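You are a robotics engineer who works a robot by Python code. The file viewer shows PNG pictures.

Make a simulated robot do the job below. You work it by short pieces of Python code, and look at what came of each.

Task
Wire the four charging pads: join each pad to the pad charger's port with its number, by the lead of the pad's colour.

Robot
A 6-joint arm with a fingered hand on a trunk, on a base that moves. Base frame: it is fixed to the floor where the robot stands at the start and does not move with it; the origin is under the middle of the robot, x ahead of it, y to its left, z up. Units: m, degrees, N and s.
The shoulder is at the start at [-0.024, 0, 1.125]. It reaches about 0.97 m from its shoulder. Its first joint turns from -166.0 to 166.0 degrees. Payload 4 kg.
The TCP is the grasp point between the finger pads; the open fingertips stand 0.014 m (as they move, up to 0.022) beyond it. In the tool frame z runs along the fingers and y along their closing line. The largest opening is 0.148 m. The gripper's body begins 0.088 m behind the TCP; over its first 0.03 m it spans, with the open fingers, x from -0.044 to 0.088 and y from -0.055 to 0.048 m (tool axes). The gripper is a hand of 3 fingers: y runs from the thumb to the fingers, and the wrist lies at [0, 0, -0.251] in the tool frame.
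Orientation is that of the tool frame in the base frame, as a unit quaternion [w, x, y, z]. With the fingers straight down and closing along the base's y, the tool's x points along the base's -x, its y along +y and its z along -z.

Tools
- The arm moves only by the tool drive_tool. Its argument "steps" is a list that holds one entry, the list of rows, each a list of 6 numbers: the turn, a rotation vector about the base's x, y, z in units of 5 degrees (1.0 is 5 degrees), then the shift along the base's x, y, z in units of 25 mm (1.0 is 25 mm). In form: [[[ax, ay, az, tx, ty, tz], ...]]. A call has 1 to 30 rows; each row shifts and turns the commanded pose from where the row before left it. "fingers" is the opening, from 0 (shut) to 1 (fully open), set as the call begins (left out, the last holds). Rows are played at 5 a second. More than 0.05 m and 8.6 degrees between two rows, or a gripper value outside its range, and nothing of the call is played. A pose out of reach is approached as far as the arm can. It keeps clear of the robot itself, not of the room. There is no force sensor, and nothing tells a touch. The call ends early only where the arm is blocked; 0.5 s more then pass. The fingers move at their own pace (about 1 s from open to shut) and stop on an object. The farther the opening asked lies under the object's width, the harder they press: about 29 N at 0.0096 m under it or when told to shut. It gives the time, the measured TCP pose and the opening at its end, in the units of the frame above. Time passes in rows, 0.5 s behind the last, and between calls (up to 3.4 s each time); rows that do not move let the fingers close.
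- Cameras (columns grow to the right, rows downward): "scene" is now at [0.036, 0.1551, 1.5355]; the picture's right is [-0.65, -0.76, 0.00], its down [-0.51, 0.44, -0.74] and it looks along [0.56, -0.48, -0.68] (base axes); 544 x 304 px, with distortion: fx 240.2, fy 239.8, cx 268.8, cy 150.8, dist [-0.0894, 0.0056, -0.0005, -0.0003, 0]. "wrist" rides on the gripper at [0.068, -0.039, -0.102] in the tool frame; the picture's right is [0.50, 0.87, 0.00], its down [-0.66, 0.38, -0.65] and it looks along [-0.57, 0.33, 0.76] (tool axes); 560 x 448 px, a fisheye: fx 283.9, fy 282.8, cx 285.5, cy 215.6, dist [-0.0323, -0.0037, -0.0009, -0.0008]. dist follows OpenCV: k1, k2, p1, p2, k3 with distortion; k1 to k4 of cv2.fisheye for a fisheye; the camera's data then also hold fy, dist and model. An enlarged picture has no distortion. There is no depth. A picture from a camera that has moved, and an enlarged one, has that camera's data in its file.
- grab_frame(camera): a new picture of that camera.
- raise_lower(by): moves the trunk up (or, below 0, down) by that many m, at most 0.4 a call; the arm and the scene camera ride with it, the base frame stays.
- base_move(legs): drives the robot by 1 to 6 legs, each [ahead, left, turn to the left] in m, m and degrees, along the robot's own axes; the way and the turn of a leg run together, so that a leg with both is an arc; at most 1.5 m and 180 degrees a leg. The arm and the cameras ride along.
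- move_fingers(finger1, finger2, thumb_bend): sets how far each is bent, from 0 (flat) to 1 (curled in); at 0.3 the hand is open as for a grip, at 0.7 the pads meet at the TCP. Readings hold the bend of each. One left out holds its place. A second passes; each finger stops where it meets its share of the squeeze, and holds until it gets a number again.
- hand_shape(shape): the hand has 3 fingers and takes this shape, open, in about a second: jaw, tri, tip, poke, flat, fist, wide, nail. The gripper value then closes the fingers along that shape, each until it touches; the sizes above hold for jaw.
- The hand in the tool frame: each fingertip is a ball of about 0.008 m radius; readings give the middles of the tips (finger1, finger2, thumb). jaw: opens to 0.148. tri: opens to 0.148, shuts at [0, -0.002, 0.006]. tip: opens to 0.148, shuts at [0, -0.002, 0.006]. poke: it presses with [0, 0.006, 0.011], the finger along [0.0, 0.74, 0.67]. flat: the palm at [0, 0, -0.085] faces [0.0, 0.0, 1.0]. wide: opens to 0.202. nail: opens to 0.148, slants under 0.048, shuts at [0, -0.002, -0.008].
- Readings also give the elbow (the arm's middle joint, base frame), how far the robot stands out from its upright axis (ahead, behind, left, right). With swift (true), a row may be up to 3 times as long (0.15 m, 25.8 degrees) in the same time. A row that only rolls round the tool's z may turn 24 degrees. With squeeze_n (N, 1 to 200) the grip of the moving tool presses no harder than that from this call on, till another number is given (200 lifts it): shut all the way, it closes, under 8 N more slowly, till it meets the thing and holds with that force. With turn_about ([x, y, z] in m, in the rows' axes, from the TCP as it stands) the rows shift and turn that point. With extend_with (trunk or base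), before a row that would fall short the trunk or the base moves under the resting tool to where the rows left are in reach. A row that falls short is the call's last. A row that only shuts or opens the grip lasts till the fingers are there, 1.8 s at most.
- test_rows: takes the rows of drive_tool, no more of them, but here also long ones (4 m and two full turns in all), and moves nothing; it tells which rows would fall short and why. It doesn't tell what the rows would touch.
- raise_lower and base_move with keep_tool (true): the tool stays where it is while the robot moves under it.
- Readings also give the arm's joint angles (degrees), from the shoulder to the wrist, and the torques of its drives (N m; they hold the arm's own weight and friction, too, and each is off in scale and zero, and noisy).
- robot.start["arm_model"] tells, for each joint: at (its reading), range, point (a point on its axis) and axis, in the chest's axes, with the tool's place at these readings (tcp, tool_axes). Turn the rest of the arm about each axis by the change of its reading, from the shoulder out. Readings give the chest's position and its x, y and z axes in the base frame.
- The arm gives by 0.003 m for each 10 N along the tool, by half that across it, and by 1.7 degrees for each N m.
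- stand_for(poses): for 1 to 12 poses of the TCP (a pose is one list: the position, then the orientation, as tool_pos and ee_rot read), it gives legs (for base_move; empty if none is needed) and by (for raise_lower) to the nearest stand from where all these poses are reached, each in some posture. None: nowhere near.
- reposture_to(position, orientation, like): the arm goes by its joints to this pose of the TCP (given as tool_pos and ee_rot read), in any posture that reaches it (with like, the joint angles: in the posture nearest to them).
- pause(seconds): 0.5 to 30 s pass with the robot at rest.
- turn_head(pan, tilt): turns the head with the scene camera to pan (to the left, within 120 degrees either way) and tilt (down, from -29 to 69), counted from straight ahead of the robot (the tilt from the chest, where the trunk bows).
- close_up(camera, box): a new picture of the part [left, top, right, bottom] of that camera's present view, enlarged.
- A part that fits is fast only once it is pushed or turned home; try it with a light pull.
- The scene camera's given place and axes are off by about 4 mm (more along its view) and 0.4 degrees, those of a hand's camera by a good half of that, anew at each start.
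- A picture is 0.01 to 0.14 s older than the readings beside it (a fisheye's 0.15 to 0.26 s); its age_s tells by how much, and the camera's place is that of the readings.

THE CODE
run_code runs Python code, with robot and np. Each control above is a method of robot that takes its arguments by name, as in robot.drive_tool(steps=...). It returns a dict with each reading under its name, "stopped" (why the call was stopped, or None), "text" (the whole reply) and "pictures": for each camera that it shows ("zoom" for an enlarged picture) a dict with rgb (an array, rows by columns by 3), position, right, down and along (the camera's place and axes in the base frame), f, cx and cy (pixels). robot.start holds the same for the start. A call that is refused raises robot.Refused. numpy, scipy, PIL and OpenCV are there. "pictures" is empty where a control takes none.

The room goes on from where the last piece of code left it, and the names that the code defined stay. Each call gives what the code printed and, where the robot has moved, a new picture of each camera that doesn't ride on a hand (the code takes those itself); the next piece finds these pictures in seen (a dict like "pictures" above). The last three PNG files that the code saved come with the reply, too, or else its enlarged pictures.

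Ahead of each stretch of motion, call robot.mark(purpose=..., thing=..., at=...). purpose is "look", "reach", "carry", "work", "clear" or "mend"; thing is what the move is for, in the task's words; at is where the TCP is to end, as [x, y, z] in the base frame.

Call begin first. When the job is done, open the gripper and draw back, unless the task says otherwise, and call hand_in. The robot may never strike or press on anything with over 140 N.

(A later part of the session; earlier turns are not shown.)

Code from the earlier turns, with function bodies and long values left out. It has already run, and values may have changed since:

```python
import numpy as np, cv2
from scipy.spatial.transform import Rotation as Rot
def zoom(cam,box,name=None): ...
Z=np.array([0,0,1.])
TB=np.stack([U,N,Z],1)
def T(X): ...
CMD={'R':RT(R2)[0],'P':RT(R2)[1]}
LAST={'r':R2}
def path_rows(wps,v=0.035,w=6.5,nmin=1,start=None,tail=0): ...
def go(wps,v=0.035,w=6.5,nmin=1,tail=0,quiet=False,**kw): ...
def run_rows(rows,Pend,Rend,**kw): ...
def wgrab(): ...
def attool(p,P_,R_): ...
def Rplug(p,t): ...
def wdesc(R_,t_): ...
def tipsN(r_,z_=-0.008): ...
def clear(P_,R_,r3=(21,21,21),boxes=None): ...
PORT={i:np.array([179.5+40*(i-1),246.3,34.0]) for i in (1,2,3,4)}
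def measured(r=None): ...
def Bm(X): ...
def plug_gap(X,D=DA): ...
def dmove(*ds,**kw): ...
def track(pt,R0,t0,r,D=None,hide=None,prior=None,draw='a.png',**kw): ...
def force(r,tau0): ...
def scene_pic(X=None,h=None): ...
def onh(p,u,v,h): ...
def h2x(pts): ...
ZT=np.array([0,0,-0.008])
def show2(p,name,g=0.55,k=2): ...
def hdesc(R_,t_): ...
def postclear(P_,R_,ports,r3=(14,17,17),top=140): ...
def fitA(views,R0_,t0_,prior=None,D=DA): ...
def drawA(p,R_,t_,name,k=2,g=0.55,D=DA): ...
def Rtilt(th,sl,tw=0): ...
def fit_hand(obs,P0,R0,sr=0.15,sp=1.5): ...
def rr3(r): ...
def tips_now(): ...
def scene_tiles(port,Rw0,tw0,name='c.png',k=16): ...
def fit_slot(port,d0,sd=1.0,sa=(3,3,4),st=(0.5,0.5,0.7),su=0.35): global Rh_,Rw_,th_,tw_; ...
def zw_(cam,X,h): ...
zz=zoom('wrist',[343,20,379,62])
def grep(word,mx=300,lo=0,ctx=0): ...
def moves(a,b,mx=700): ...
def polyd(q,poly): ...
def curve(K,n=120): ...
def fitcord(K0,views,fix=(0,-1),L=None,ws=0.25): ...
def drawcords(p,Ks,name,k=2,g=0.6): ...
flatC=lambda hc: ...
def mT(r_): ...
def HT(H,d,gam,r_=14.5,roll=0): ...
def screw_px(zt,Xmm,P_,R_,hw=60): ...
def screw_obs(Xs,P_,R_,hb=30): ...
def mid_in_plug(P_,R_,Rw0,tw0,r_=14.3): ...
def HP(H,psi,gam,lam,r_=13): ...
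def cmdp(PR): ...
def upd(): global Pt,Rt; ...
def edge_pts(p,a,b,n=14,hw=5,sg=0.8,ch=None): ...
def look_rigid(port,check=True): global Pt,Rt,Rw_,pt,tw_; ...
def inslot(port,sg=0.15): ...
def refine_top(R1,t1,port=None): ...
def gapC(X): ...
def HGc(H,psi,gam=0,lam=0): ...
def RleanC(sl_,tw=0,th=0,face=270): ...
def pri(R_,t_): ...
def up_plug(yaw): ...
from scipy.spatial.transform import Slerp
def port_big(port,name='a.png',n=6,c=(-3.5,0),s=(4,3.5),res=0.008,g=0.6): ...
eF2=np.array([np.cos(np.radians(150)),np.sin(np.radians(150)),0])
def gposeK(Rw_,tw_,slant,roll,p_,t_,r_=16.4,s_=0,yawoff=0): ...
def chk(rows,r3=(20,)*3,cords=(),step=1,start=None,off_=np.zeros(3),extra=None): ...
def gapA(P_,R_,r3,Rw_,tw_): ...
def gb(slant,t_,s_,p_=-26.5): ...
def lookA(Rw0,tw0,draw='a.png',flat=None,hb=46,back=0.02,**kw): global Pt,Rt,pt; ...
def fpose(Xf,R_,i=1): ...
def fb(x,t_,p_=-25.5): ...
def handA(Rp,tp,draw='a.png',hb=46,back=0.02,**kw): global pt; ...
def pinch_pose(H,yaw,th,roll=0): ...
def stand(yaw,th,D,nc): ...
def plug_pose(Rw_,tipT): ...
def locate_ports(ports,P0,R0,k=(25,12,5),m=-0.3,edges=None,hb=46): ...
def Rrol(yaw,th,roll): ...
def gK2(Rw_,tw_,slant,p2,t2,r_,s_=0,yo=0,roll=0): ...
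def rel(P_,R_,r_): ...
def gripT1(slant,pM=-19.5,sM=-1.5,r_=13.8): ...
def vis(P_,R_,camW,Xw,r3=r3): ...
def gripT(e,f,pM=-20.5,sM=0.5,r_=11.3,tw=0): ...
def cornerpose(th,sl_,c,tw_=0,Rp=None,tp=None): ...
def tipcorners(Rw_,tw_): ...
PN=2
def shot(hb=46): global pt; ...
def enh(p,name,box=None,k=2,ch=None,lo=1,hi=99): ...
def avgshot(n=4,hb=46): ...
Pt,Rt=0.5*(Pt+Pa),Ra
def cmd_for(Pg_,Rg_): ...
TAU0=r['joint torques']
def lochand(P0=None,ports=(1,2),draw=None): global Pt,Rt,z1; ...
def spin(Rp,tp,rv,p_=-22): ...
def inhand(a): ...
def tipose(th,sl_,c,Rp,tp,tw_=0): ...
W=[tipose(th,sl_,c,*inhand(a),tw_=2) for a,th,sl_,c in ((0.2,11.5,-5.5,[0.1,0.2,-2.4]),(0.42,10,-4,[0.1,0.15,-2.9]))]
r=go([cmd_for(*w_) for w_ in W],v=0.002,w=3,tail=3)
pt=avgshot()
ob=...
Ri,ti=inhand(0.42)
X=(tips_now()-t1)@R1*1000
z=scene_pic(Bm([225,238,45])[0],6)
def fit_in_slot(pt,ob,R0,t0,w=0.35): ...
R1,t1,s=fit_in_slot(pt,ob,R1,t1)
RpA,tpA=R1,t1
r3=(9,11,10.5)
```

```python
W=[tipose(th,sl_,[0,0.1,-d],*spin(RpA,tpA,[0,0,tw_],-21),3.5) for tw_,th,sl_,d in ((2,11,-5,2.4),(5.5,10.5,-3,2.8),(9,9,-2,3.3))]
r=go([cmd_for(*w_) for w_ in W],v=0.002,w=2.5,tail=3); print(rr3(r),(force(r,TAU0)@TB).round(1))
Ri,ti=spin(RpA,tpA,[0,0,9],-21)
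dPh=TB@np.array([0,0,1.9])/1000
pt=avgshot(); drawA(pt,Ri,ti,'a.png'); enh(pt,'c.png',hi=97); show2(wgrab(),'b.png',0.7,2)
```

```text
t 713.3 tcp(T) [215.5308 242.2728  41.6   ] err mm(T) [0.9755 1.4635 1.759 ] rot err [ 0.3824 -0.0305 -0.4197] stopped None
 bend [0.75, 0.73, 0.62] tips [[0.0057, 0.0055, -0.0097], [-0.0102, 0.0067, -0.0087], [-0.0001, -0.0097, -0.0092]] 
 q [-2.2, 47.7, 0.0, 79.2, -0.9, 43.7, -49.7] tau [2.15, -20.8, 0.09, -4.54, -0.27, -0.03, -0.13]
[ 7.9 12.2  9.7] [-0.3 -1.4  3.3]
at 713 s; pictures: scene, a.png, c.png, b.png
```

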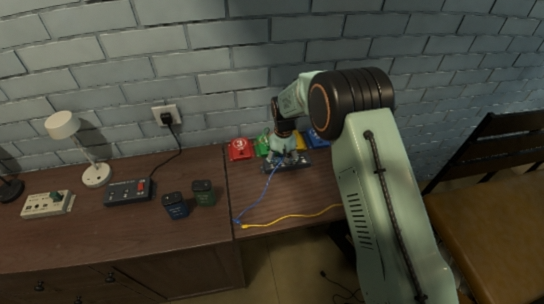

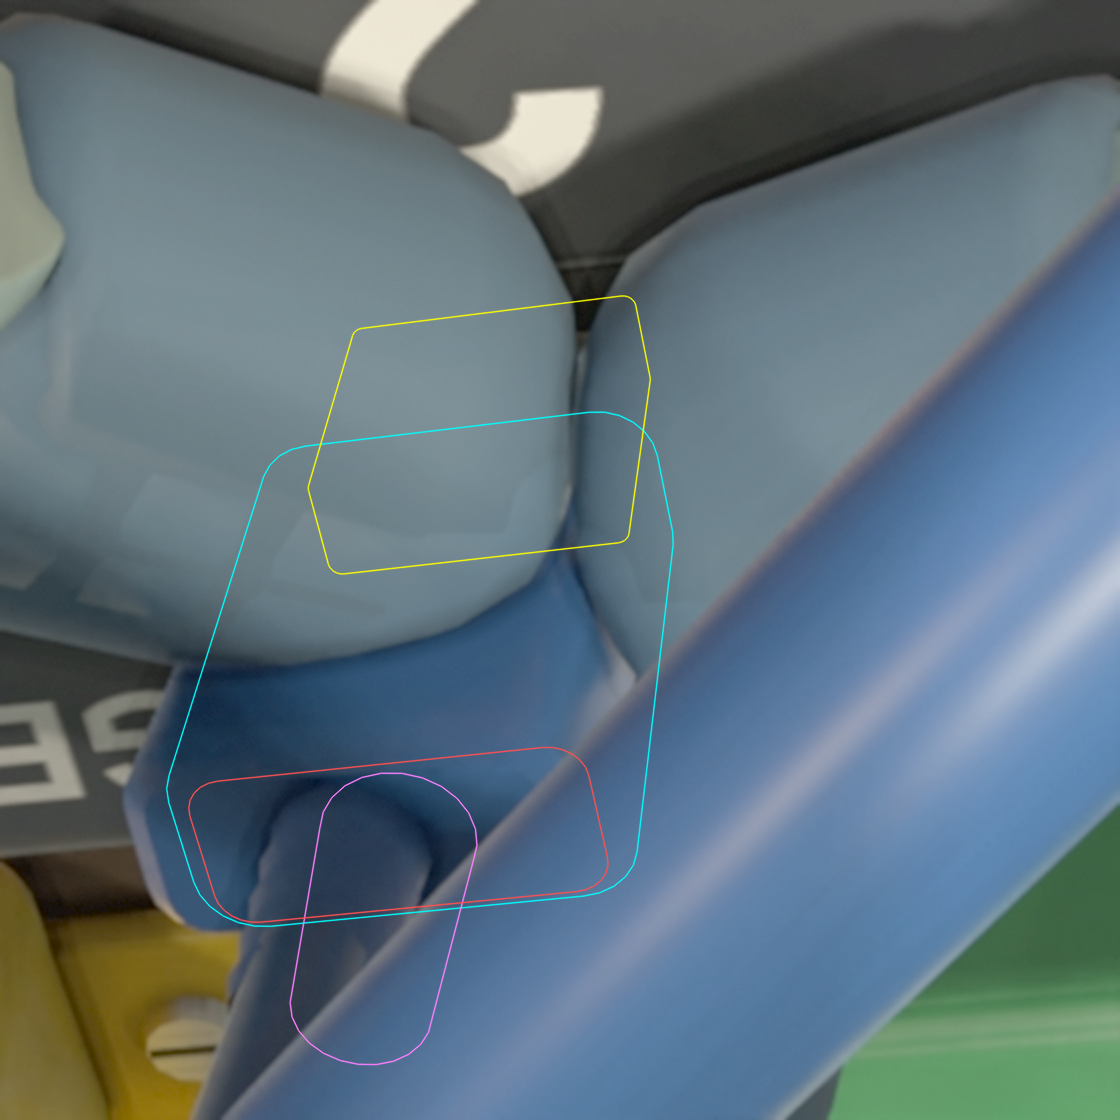

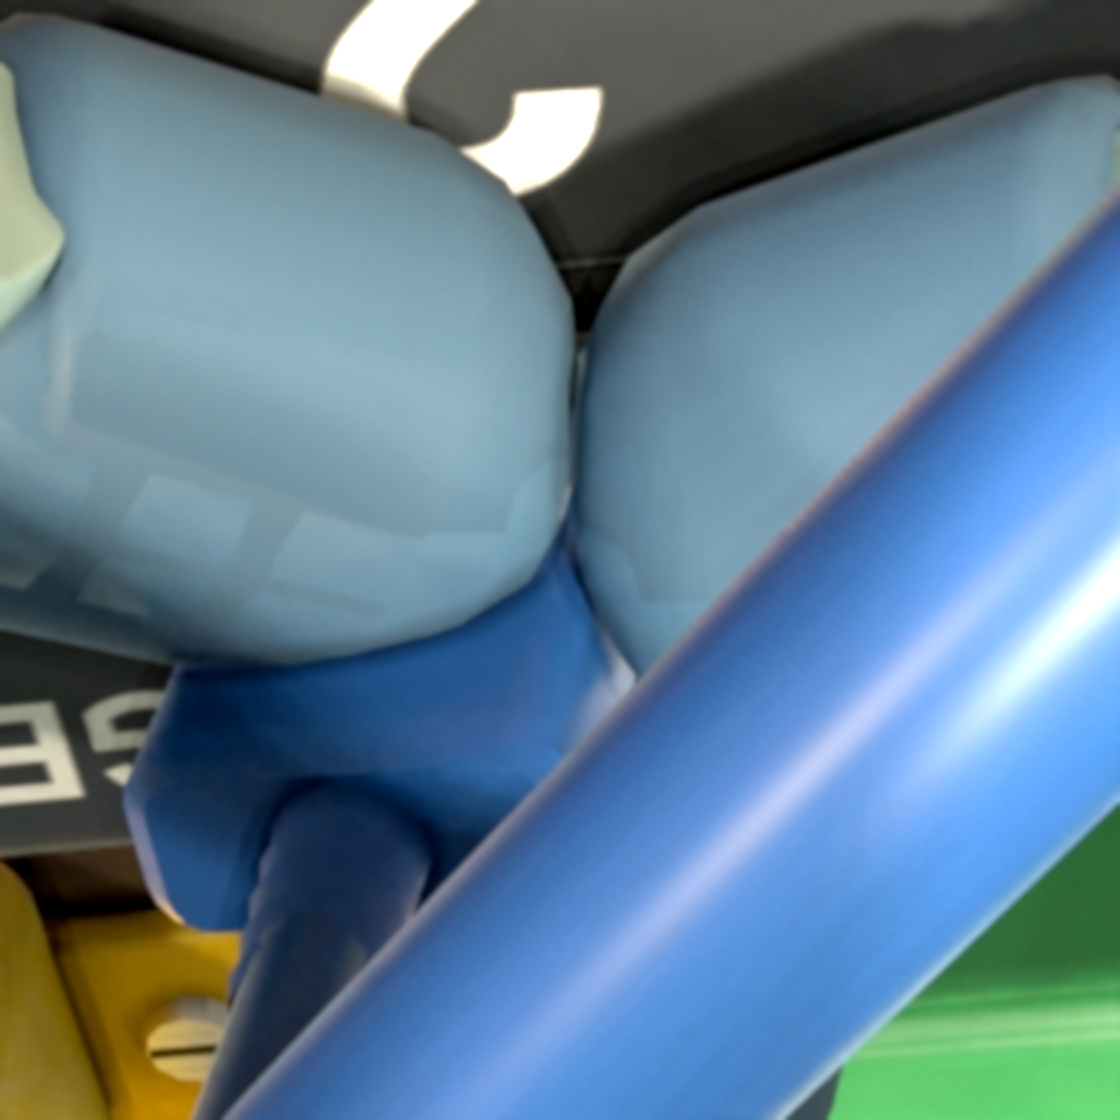

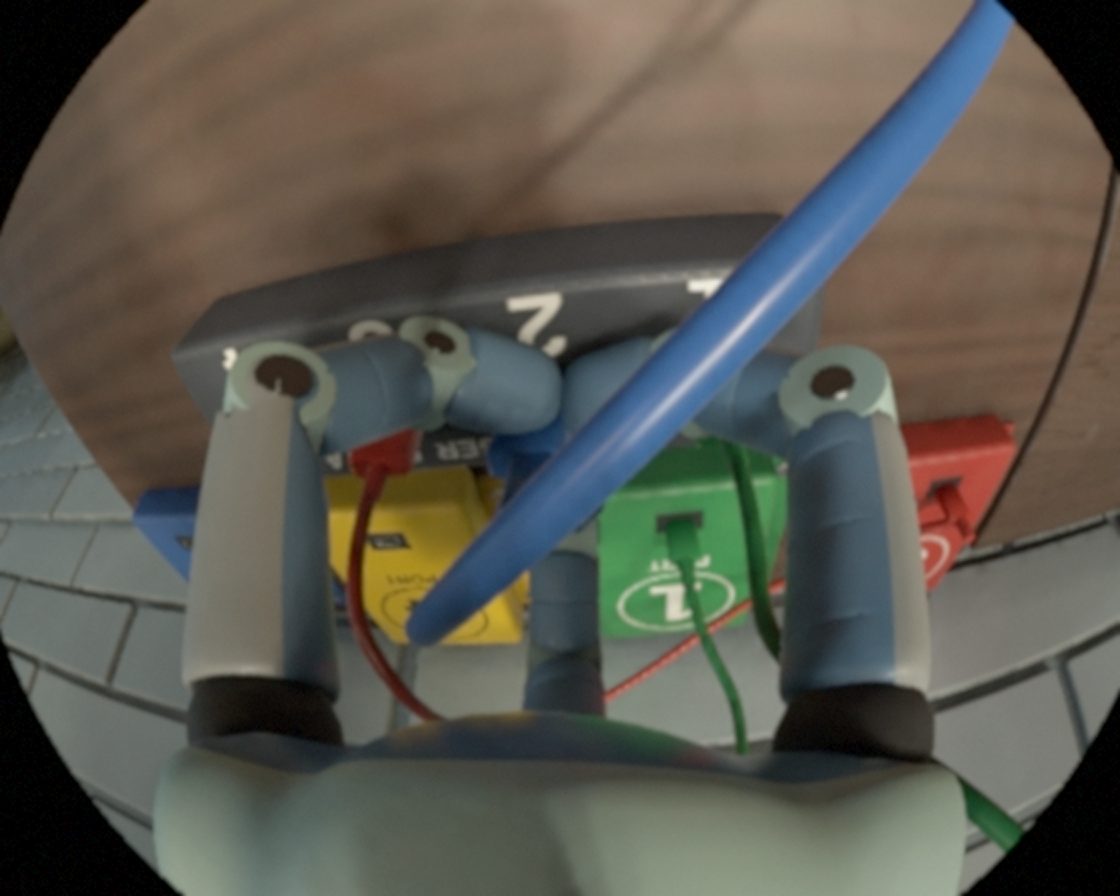

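```python
ob={'body':[(176,667),(150,730),(125,795),(135,850),(150,895),(175,921),(205,930),(238,929),(636,678)],'rear':[(143,800),(152,850),(175,908),(190,924),(250,775),(350,772),(450,770),(530,768)],'rel':[(262,870),(280,812),(325,784),(380,793),(418,830),(430,870),(236,975)]}
Rt=measured()[1]; Pt=0.5*(CMD['P']+dPh+measured()[0]-TB@np.array([1.0,1.0,0])/1000)
Pt,Rt=fit_hand([(pt,2,{'N':[(566,263),(618,259)]})],Pt,Rt,sp=0.5)
R1,t1,s=fit_in_slot(pt,ob,Ri,ti); print(hdesc(R1,t1),s.sd.round(2),round(s.cost,1)); print(tipcorners(Rt@R1,Pt+Rt@t1),wdesc(Rt@R1,Pt+Rt@t1))
X=(tips_now()-t1)@R1*1000; print(X.round(1).tolist(),plug_gap(X).round(1),postclear(Pt,Rt,[1,3],r3,64)); drawA(pt,R1,t1,'a.png')
z=scene_pic(Bm([225,238,45])[0],6); drawA(z,Rt@R1,Pt+Rt@t1,'c.png')
```

```text
true-cmd [-0.01  0.28  1.86] rot [ 0. -0.  0.] sd [0.5  0.3  0.41] res [-0.3  0.3]
tool tip [-7.06 -0.82  9.74] axis tilt x -3.44 y 9.94 normal az 141.7 [0.33 0.24 0.5  0.51 0.69 1.58] 4.4
[[6.04, -1.84, -2.81], [-5.9, -2.17, -1.71], [6.0, 2.52, -1.99], [-5.95, 2.19, -0.88]] tip [219.55 246.47  32.15] axis [-0.096  0.184 -0.978] (yaw 117.5) top [-0.01   0.982  0.186]
[[13.8, -2.6, -19.4], [4.3, 10.2, -17.4], [-1.6, -7.3, -20.7]] [6.1 6.3 3.4] {1: (2, 5), 3: (13, 19)}
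at 713 s; pictures: scene, a.png, c.png
```

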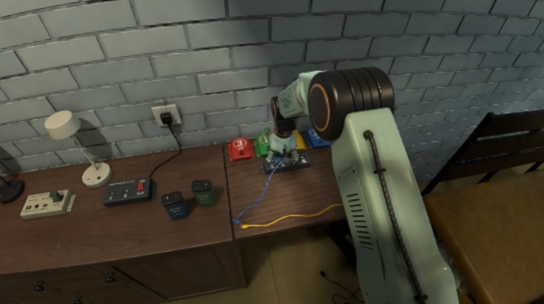

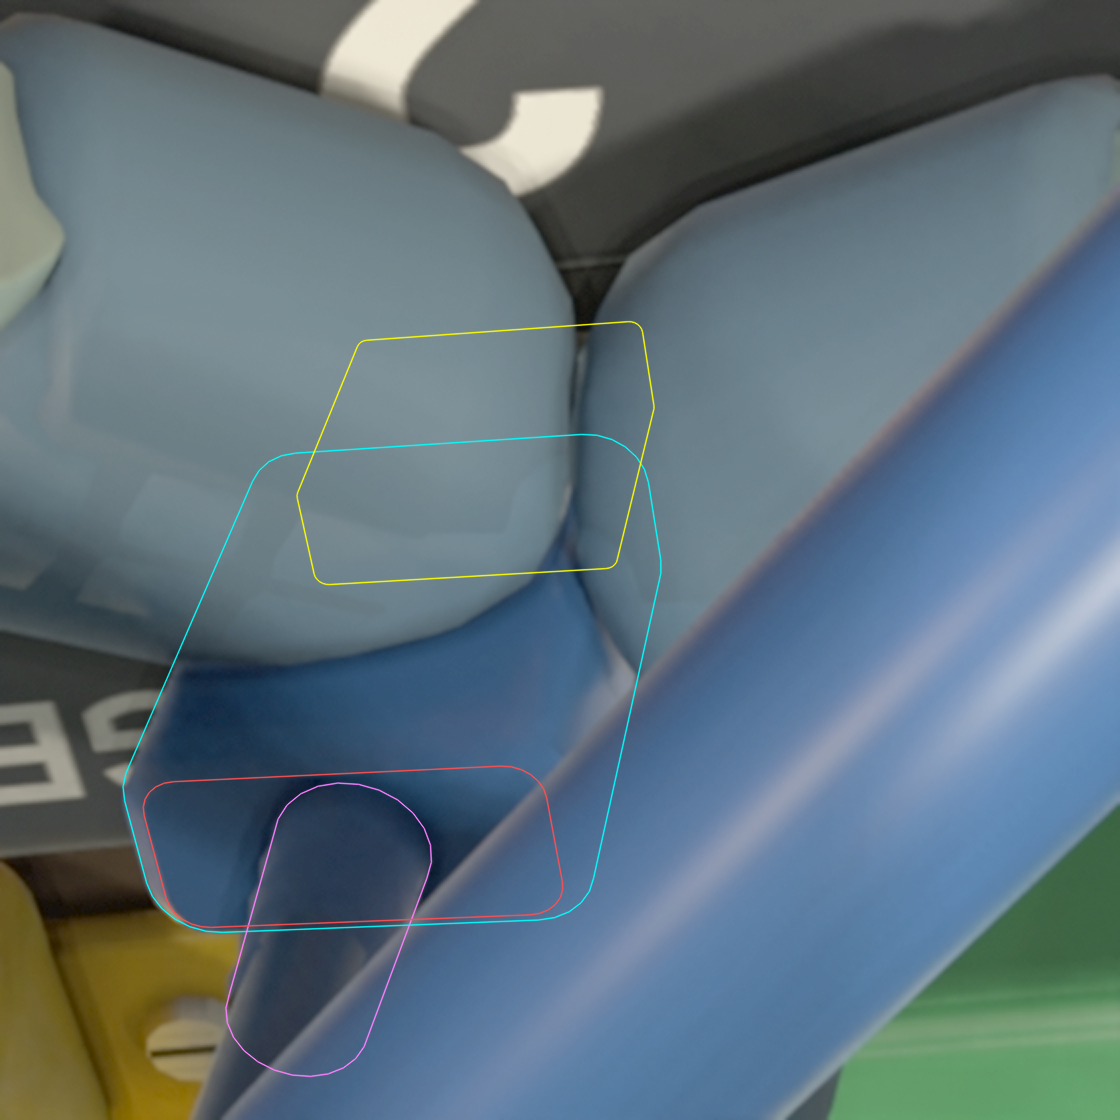

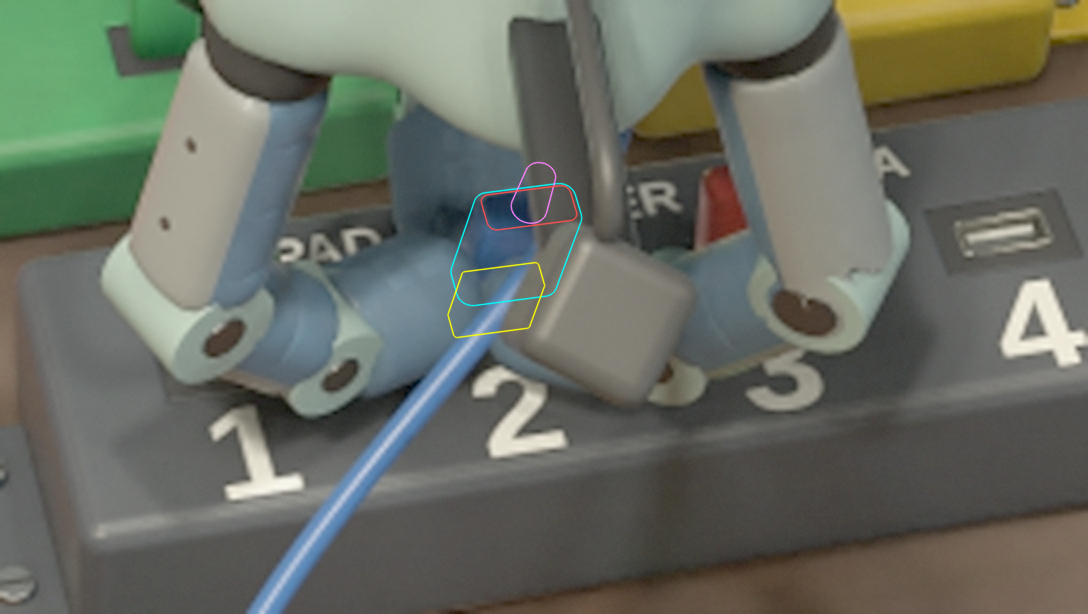

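```python
RwS,twS=Rt@R1,Pt+Rt@t1
def Kpose(Rw_,tw_,p_,tc=-2.3,s_=0,slant=0):
    Rp=Rplug(np.array([0,0,1.]),eF2); Rp=Rot.from_rotvec(Rp[:,0]*np.radians(-slant)).as_matrix()@Rp; R_=Rw_@Rp.T
    return tw_+Rw_@np.array([s_,tc,p_])/1000-R_@ZT,R_
print(eF2,ZT)
gK=Kpose(Rtilt(10.5,-4),twS,-20.5,-2.6,0,4)
for a in (0,0.33,0.66,1):
    P_=Pt*(1-a)+gK[0]*a; R_=Slerp([0,1],Rot.from_matrix([Rt,gK[1]]))(a).as_matrix(); X=(P_+tipsN(0.0167)@R_.T-twS)@RwS*1000
    print(a,X.round(1).tolist(),plug_gap(X).round(1),postclear(P_,R_,[1,3],(16.7,)*3,64),clear(P_,R_,(16.7,)*3).get('charger'),(-R_[:,2]@TB).round(2))
print(((gK[0]-Pt)@TB*1000).round(1))
```

```text
[-0.866  0.5    0.   ] [ 0.     0.    -0.008]
0 [[22.3, -8.3, -17.1], [4.1, 14.1, -15.4], [-6.1, -12.5, -20.6]] [15.8 10.2  8.5] {1: (4, 7), 3: (15, 19)} (6.8, 38) [-0.   -0.03  1.  ]
0.33 [[20.0, -9.1, -18.4], [2.9, 14.1, -16.7], [-8.6, -12.1, -20.9]] [14.1 10.2  8.6] {1: (6, 9), 3: (13, 17)} (7.0, 38) [ 0.02 -0.06  1.  ]
0.66 [[17.7, -9.8, -19.5], [1.6, 14.1, -18.0], [-11.1, -11.7, -21.2]] [12.4 10.2  9.2] {1: (8, 11), 3: (11, 15)} (7.1, 38) [ 0.04 -0.09  1.  ]
1 [[15.3, -10.5, -20.7], [0.2, 14.1, -19.3], [-13.6, -11.2, -21.5]] [10.9 10.2 10.3] {1: (11, 14), 3: (9, 13)} (7.2, 38) [ 0.07 -0.11  0.99]
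[5.8 0.  2.2]
at 713 s; pictures: none, as the robot has not moved
```

```python
g=cmd_for(*gK); g=(g[0]+Z*0.0006,g[1])
rows=[[0.]*6]+path_rows([g],v=0.0022,w=2.5,tail=3)
robot.mark(purpose='reach',thing="blue lead's wide plug in port 2: take it square",at=[float(x) for x in gK[0]])
r=run_rows(rows,*g,fingers=0.118); print(rr3(r),(force(r,TAU0)@TB).round(1)); TAU0=r['joint torques']
dPh=TB@np.array([0,0.1,1.25])/1000; Rt=measured()[1]; Pt=CMD['P']+dPh
pt=avgshot(); drawA(pt,Rt.T@RwS,Rt.T@(twS-Pt),'a.png'); enh(pt,'c.png',hi=97); show2(wgrab(),'b.png',0.7,2)
```

```text
t 716.1 tcp(T) [221.3886 241.2403  42.4   ] err mm(T) [ 1.01    0.4303 -0.1971] rot err [-0.0261  0.0854 -0.3189] stopped None
 bend [0.71, 0.71, 0.58] tips [[0.015, 0.009, -0.0079], [-0.0155, 0.0079, -0.0082], [-0.0004, -0.0169, -0.0074]] 
 q [0.2, 45.5, 0.0, 84.3, 6.8, 36.7, -65.5] tau [1.53, -22.94, 0.36, -5.9, 0.01, -0.29, -0.12]
[17.5 17.4 16.9] [0.2 0.  0.2]
at 716 s; pictures: scene, a.png, c.png, b.png
```

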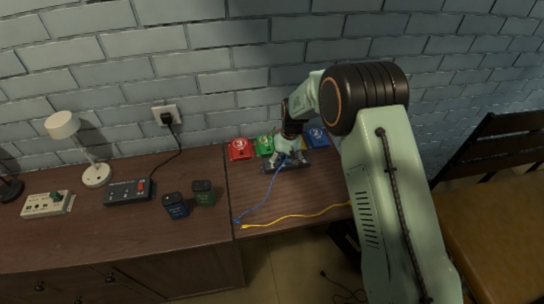

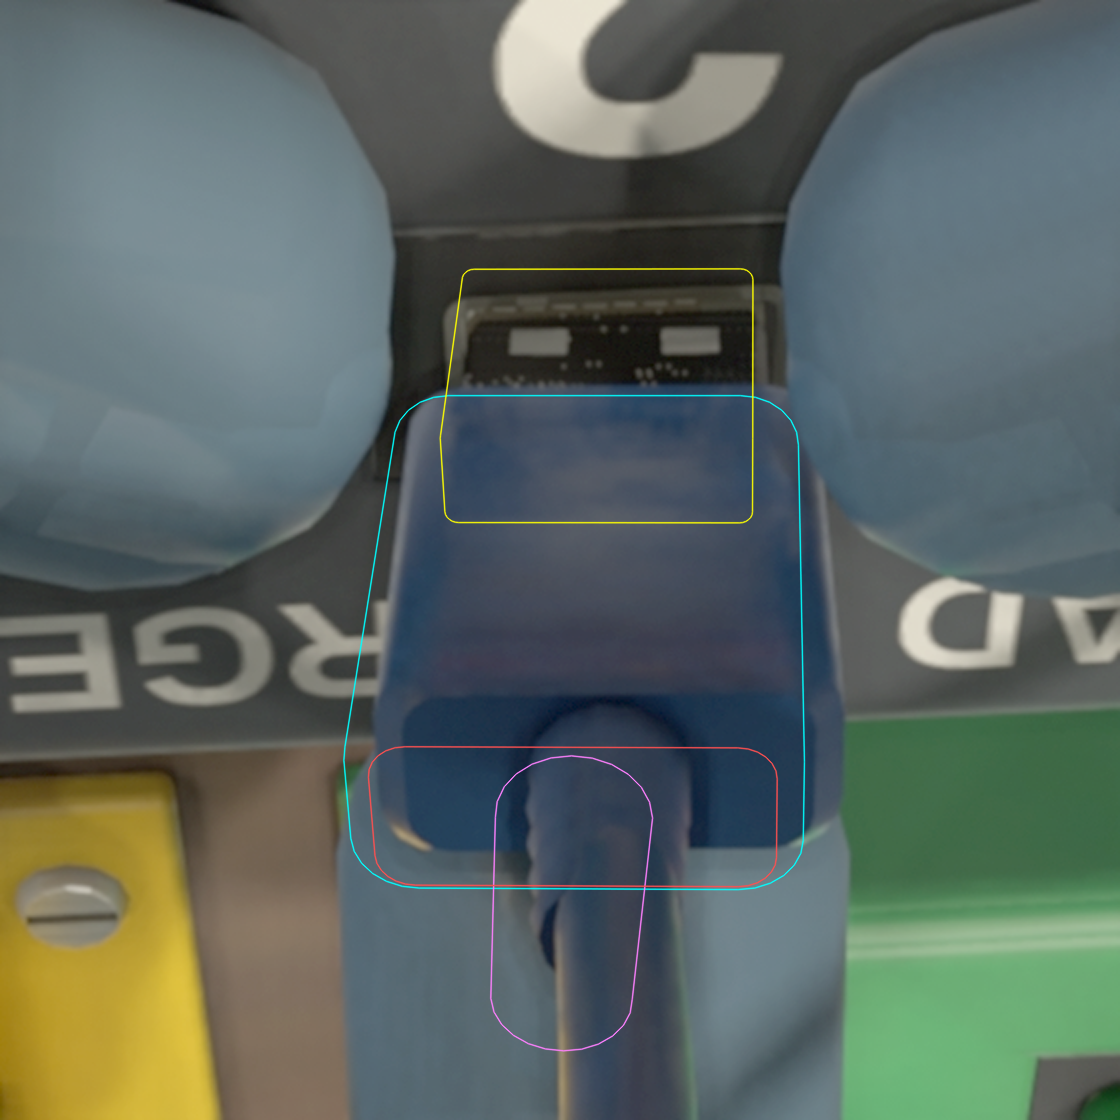

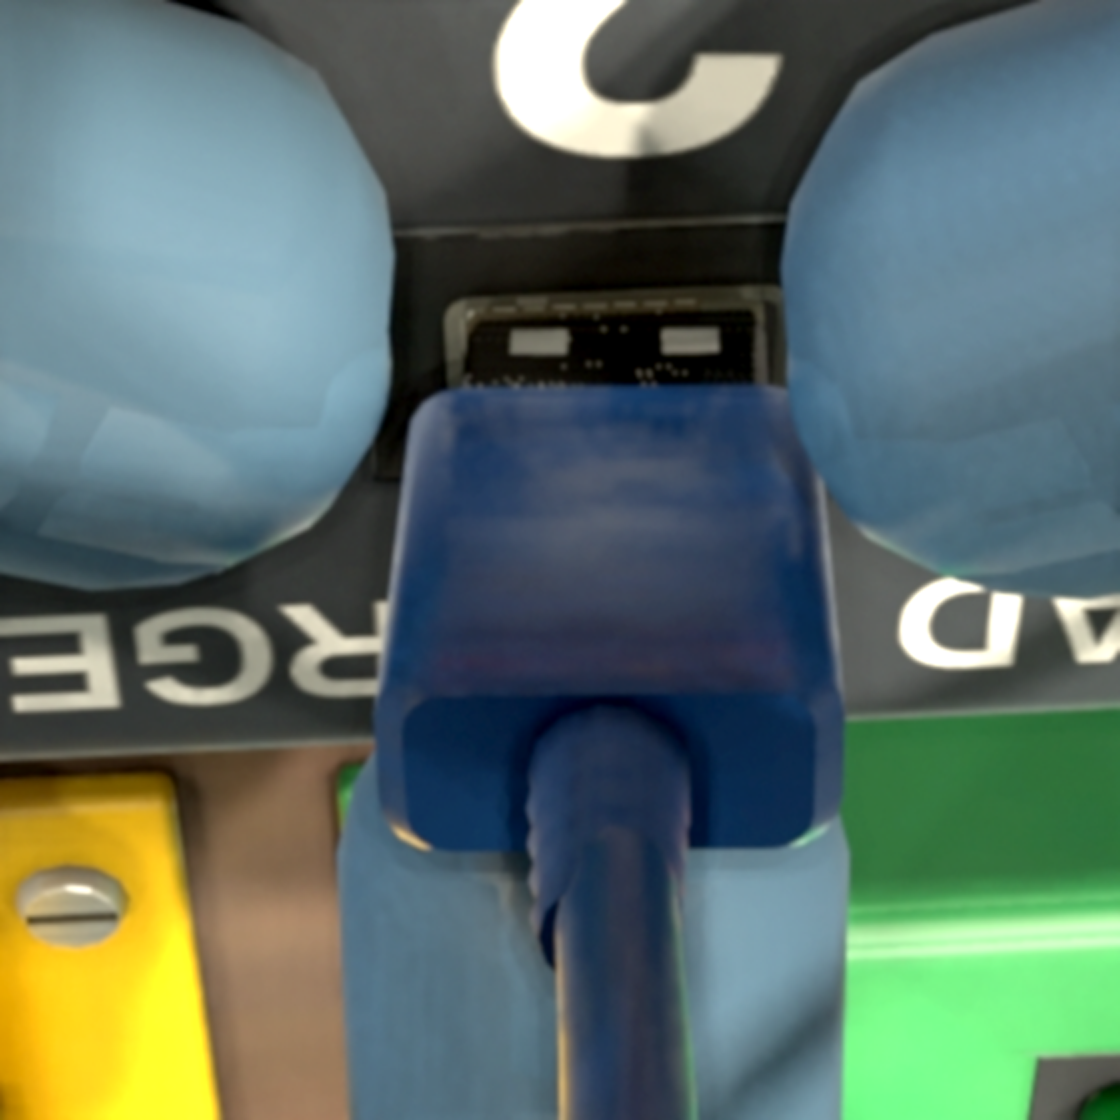

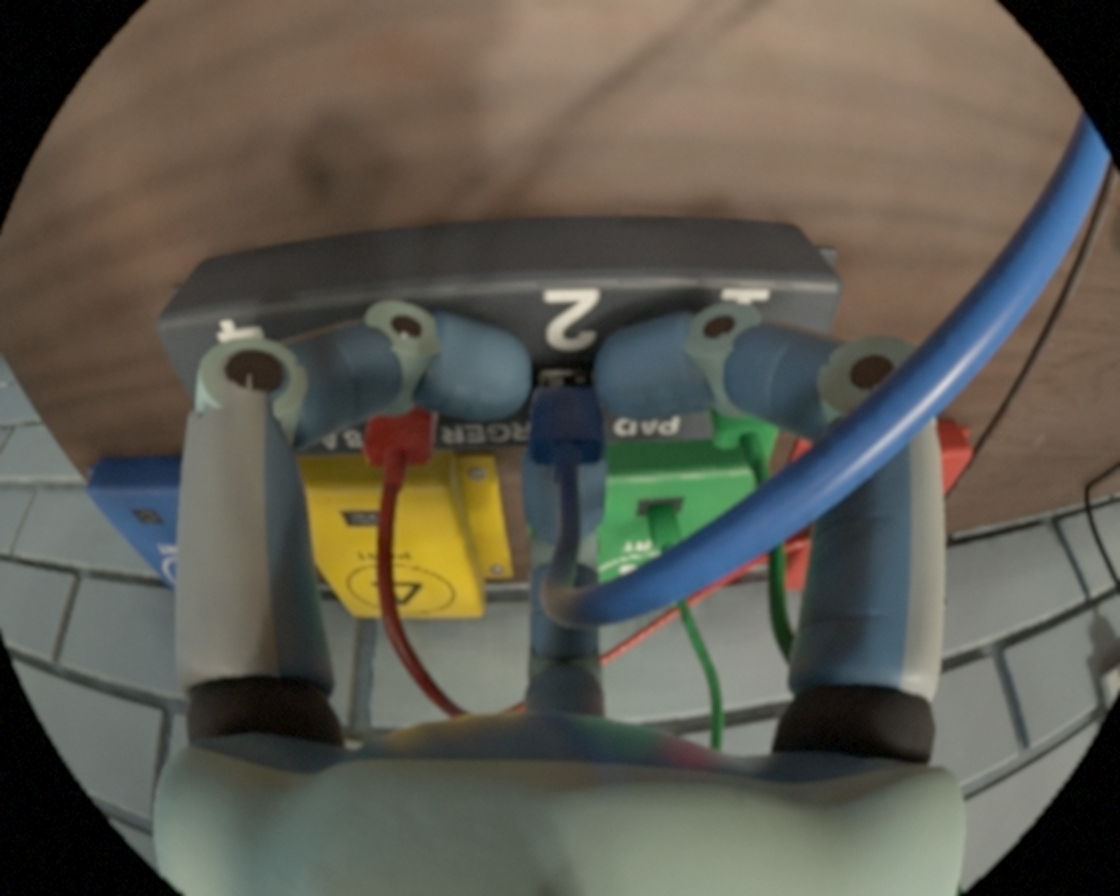

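```python
ob={'body':[(410,425),(425,397),(450,389),(600,388),(760,386),(783,392),(395,550),(378,700),(376,750),(385,815),(405,840),(435,850),(520,850),(720,848),(800,845),(825,833),(841,800),(843,720),(835,620),(825,500)],'rear':[(403,725),(425,698),(500,695),(720,694),(790,697),(813,720),(814,800),(407,810)],'shell':[(464,380),(468,335),(755,380),(753,320)],'rel':[(528,800),(690,790),(532,880),(560,718),(610,703),(665,722)]}
R1,t1,s=fitA([(pt,ob,2.0)],Rt.T@RwS,Rt.T@(twS-Pt)); print(hdesc(R1,t1),s.sd.round(2),round(s.cost,1))
o=track(pt,R1,t1,LAST['r'],draw='b.png',sa=(1,1,1),st=(0.3,0.3,0.4))
def ringfit(pt,pts,P0,R0):
    """hand shift from the ring's outer sides and the plate's near seam"""
    for nm,q in pts.items(): print(nm,[(T(onh(attool(pt,P0,R0),a[0],a[1],34.0))*1000-PORT[PN]).round(2)[:2].tolist() for a in h2x(q)])
ringfit(pt,{'N':[(410,232),(600,224),(775,216)],'ringL':[(445,330),(447,380)],'ringR':[(783,310)],'ringN':[(500,296),(740,287)],'plateR':[(374,455),(374,477)]},Pt,Rt)
print(tipcorners(Rt@R1,Pt+Rt@t1),wdesc(Rt@R1,Pt+Rt@t1)); drawA(pt,R1,t1,'a.png'); X=(tips_now()-t1)@R1*1000; print(X.round(1).tolist(),plug_gap(X).round(1))
```

```text
tool tip [-4.24  2.7  11.92] axis tilt x -8.40 y 4.59 normal az 149.7 [0.27 0.17 0.4  0.27 0.34 0.64] 6.1
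tip [ 3.82  1.78 10.64] slant -5.24 lean 9.10 roll -60.23 score 73/123
tip [ 3.82  1.78 10.64] slant -5.25 lean 9.10 roll -60.23 score 73/124
tip [ 3.82  1.78 10.64] slant -5.23 lean 9.08 roll -60.17 score 73/123
 tips in plug [[15.0, -8.9, -20.5], [-1.4, 16.4, -16.1], [-15.1, -9.0, -20.0]] sd [0.13 0.08 0.21] [0.1 0.2 0.5]
N [[8.01, -6.27], [0.47, -6.29], [-6.52, -6.34]]
ringL [[6.82, -1.02], [6.84, 1.74]]
ringR [[-7.03, -1.34]]
ringN [[4.53, -2.73], [-5.22, -2.68]]
plateR [[10.07, 5.84], [10.13, 7.13]]
[[5.81, -1.23, -2.42], [-6.16, -1.29, -1.63], [5.87, 3.04, -1.22], [-6.1, 2.98, -0.43]] tip [219.36 247.17  32.58] axis [-0.064  0.271 -0.961] (yaw 103.4) top [0.013 0.963 0.27 ]
[[14.1, -8.9, -21.8], [-1.9, 16.2, -17.6], [-15.8, -9.1, -21.8]] [ 9.  12.2 10.5]
at 716 s; pictures: scene, b.png, a.png
```

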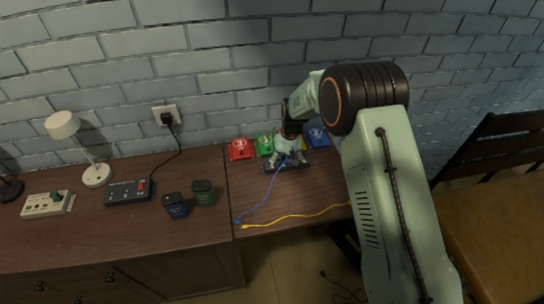

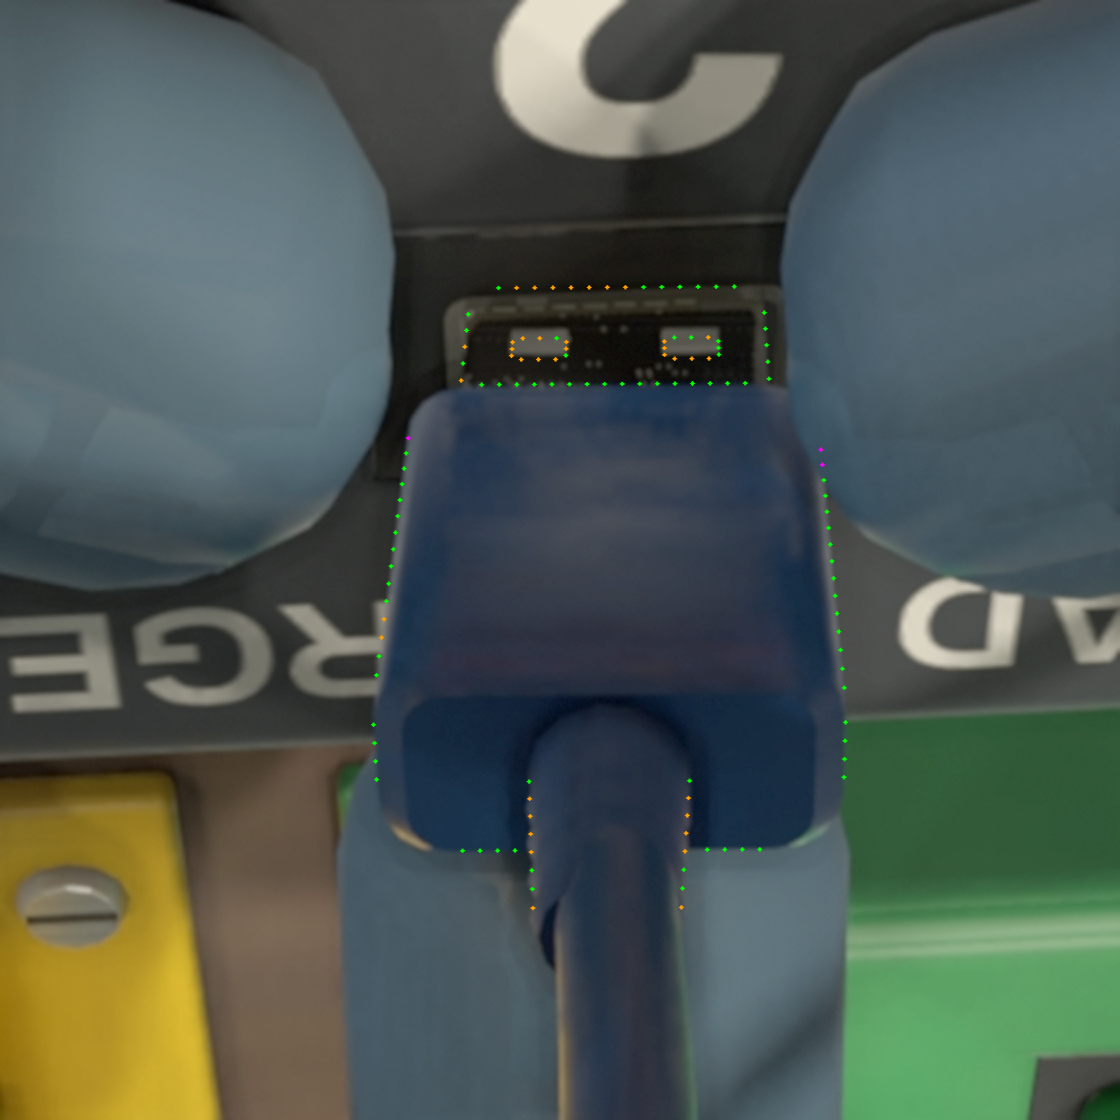

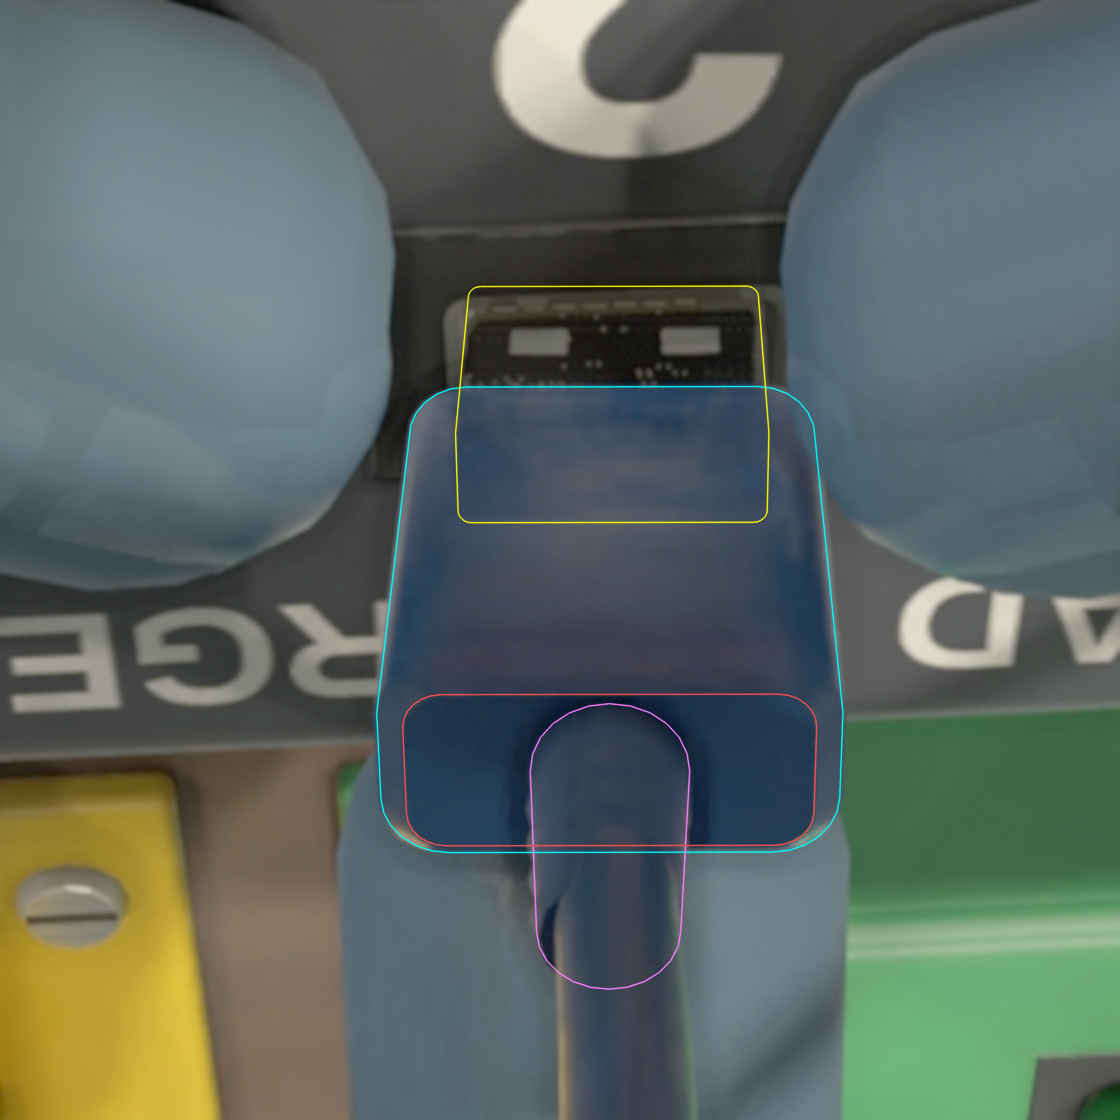

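```python
RwS,twS=Rt@R1,Pt+Rt@t1
r=dmove([-0.9,0,0.3],tail=1)
r=dmove([0,0,0],fingers=0.02,squeeze_n=5,tail=4); print(rr3(r),(force(r,TAU0)@TB).round(1))
dPh=TB@np.array([0.1,-0.2,1.25])/1000; Rt=measured()[1]; Pt=CMD['P']+dPh
pt=avgshot(); Rg_=Rtilt(11,-3.5); o=track(pt,Rt.T@Rg_,Rt.T@(Bm([219.5,246.7,32.4])[0]-Pt),r,draw='a.png',sa=(3,3,3),st=(0.6,0.6,0.8)); print(hdesc(o[0],o[1]),wdesc(Rt@o[0],Pt+Rt@o[1])); enh(pt,'c.png',hi=97)
```

```text
t 716.7 tcp(T) [220.3763 242.4994  43.8   ] err mm(T) [0.8977 1.6894 0.9029] rot err [-0.0261  0.0854 -0.3189] stopped None
 bend [0.71, 0.71, 0.58] tips [[0.015, 0.009, -0.0079], [-0.0155, 0.0079, -0.0082], [-0.0004, -0.0169, -0.0074]] 
 q [0.0, 45.4, 0.0, 84.5, 6.7, 36.6, -65.3] tau [0.87, -23.38, 0.04, -5.12, -0.02, -0.36, -0.08]
t 718.3 tcp(T) [220.3763 242.4994  43.8   ] err mm(T) [0.8977 1.6894 0.9029] rot err [-0.0261  0.0854 -0.3189] stopped None
 bend [0.73, 0.73, 0.61] tips [[0.0114, 0.0061, -0.0088], [-0.0111, 0.006, -0.0097], [0.0, -0.013, -0.0096]] 
 q [0.0, 45.4, 0.0, 84.5, 6.7, 36.6, -65.3] tau [1.3, -22.99, -0.23, -5.71, -0.03, -0.29, -0.11]
[12.9 12.6 13. ] [-0.1  0.2  0.3]
tip [ 4.46  4.37 11.03] slant -6.24 lean 1.48 roll -55.81 score 50/79
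tip [ 4.05  4.11 10.5 ] slant -6.05 lean 1.24 roll -58.11 score 48/78
tip [ 4.14  4.13 10.4 ] slant -6.19 lean 1.60 roll -58.15 score 47/78
 tips in plug [[10.0, -12.0, -21.7], [0.1, 8.1, -20.2], [-12.1, -10.1, -20.7]] sd [0.24 0.13 0.38] [0.2 0.2 1.2]
tool tip [-6.02  1.68 11.03] axis tilt x -6.14 y -1.83 normal az 153.9 tip [220.39 247.8   33.74] axis [ 0.012  0.182 -0.983] (yaw 86.3) top [0.08  0.98  0.183]
at 718 s; pictures: scene, a.png, c.png
```

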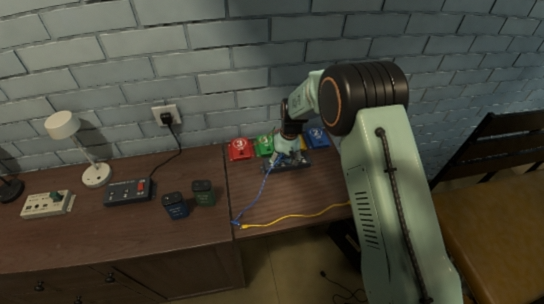

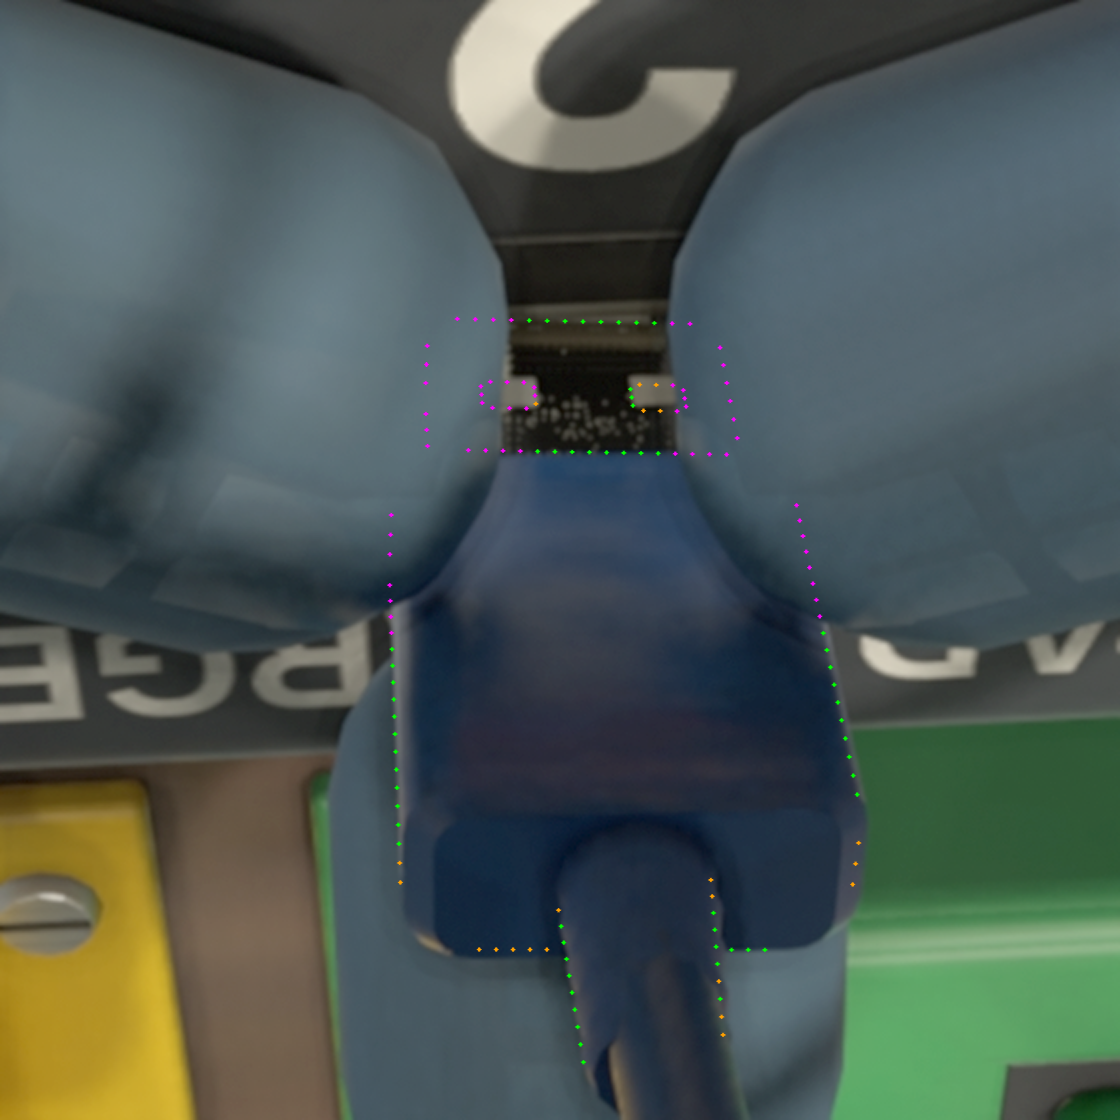

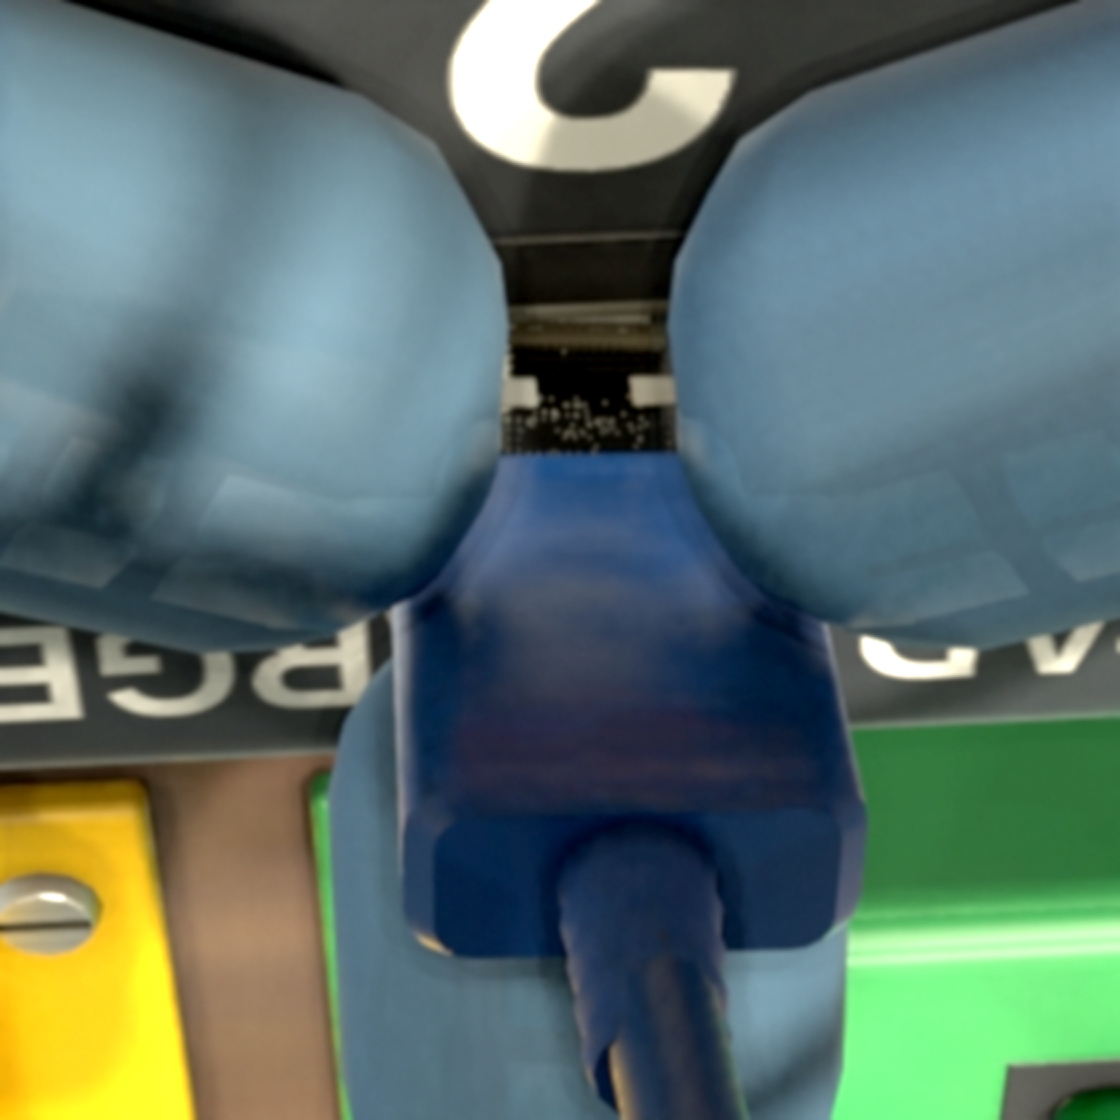

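```python
ob={'body':[(390,615),(395,700),(400,800),(403,890),(412,930),(450,955),(500,957),(555,956),(730,950),(800,946),(835,932),(860,900),(867,840),(864,800),(848,715),(830,630),(510,455),(590,453),(670,452)],'rear':[(435,850),(435,910),(450,822),(490,815),(560,815),(720,810),(800,810),(828,815),(839,840),(838,900)],'rel':[(560,900),(568,980),(585,1060),(720,890),(724,980),(590,838),(640,820),(690,840)]}
R1,t1,s=fitA([(pt,ob,2.0)],o[0],o[1]); print(hdesc(R1,t1),s.sd.round(2),round(s.cost,1))
ringfit(pt,{'N':[(505,242),(600,238),(675,234)],'ringN':[(515,304),(660,300)]},Pt,Rt)
Pt2,Rt2,zs=locate_ports([3,4],Pt,Rt,k=(10,5),edges=lambda i,X:X[:,1]>-99)
print(tipcorners(Rt@R1,Pt+Rt@t1),wdesc(Rt@R1,Pt+Rt@t1)); drawA(pt,R1,t1,'a.png'); X=(tips_now()-t1)@R1*1000; print(X.round(1).tolist(),plug_gap(X).round(1))
zz=zoom('wrist',[268,178,300,203]); enh(zz,'b.png',hi=99.5); show2(wgrab(),'c.png',0.7,2)
```

```text
tool tip [-5.42  1.48 10.07] axis tilt x -6.45 y -1.73 normal az 151.9 [0.3  0.22 0.37 0.37 0.37 0.76] 3.8
N [[3.45, -5.6], [-0.35, -5.61], [-3.36, -5.66]]
ringN [[3.12, -2.31], [-2.79, -2.2]]
Traceback (most recent call last):
  File "code697", line 4, in <module>
    Pt2,Rt2,zs=locate_ports([3,4],Pt,Rt,k=(10,5),edges=lambda i,X:X[:,1]>-99)
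               ~~~~~~~~~~~~^^^^^^^^^^^^^^^^^^^^^^^^^^^^^^^^^^^^^^^^^^^^^^^^^^
  File "code622", line 7, in locate_ports
    P_,R_=auto_hand(zs_,P0,R0,edges or (lambda i,X:X[:,0]>-99),k=k,m=m,sp=1.5); return P_,R_,zs_
          ~~~~~~~~~^^^^^^^^^^^^^^^^^^^^^^^^^^^^^^^^^^^^^^^^^^^^^^^^^^^^^^^^^^^
  File "code315", line 20, in auto_hand
    s=least_squares(f,x,loss='soft_l1'); x=s.x; P_,R_=posef(x)
  File "code315", line 19, in f
    Pp,Rr=posef(x); return np.r_[np.concatenate([((proj(attool(zp,Pp,Rr),X)-Q)*Nn).sum(1)/1.0 for zp,X,Q,Nn in ob if len(X)]),x[:3]/sp,x[3:]/sr]
                                 ~~~~~~~~~~~~~~^^^^^^^^^^^^^^^^^^^^^^^^^^^^^^^^^^^^^^^^^^^^^^^^^^^^^^^^^^^^^^^^^^^^^^^^^^^^^^
ValueError: need at least one array to concatenate
at 718 s; pictures: 3754_zoom.png, 3755_zoom.png
```

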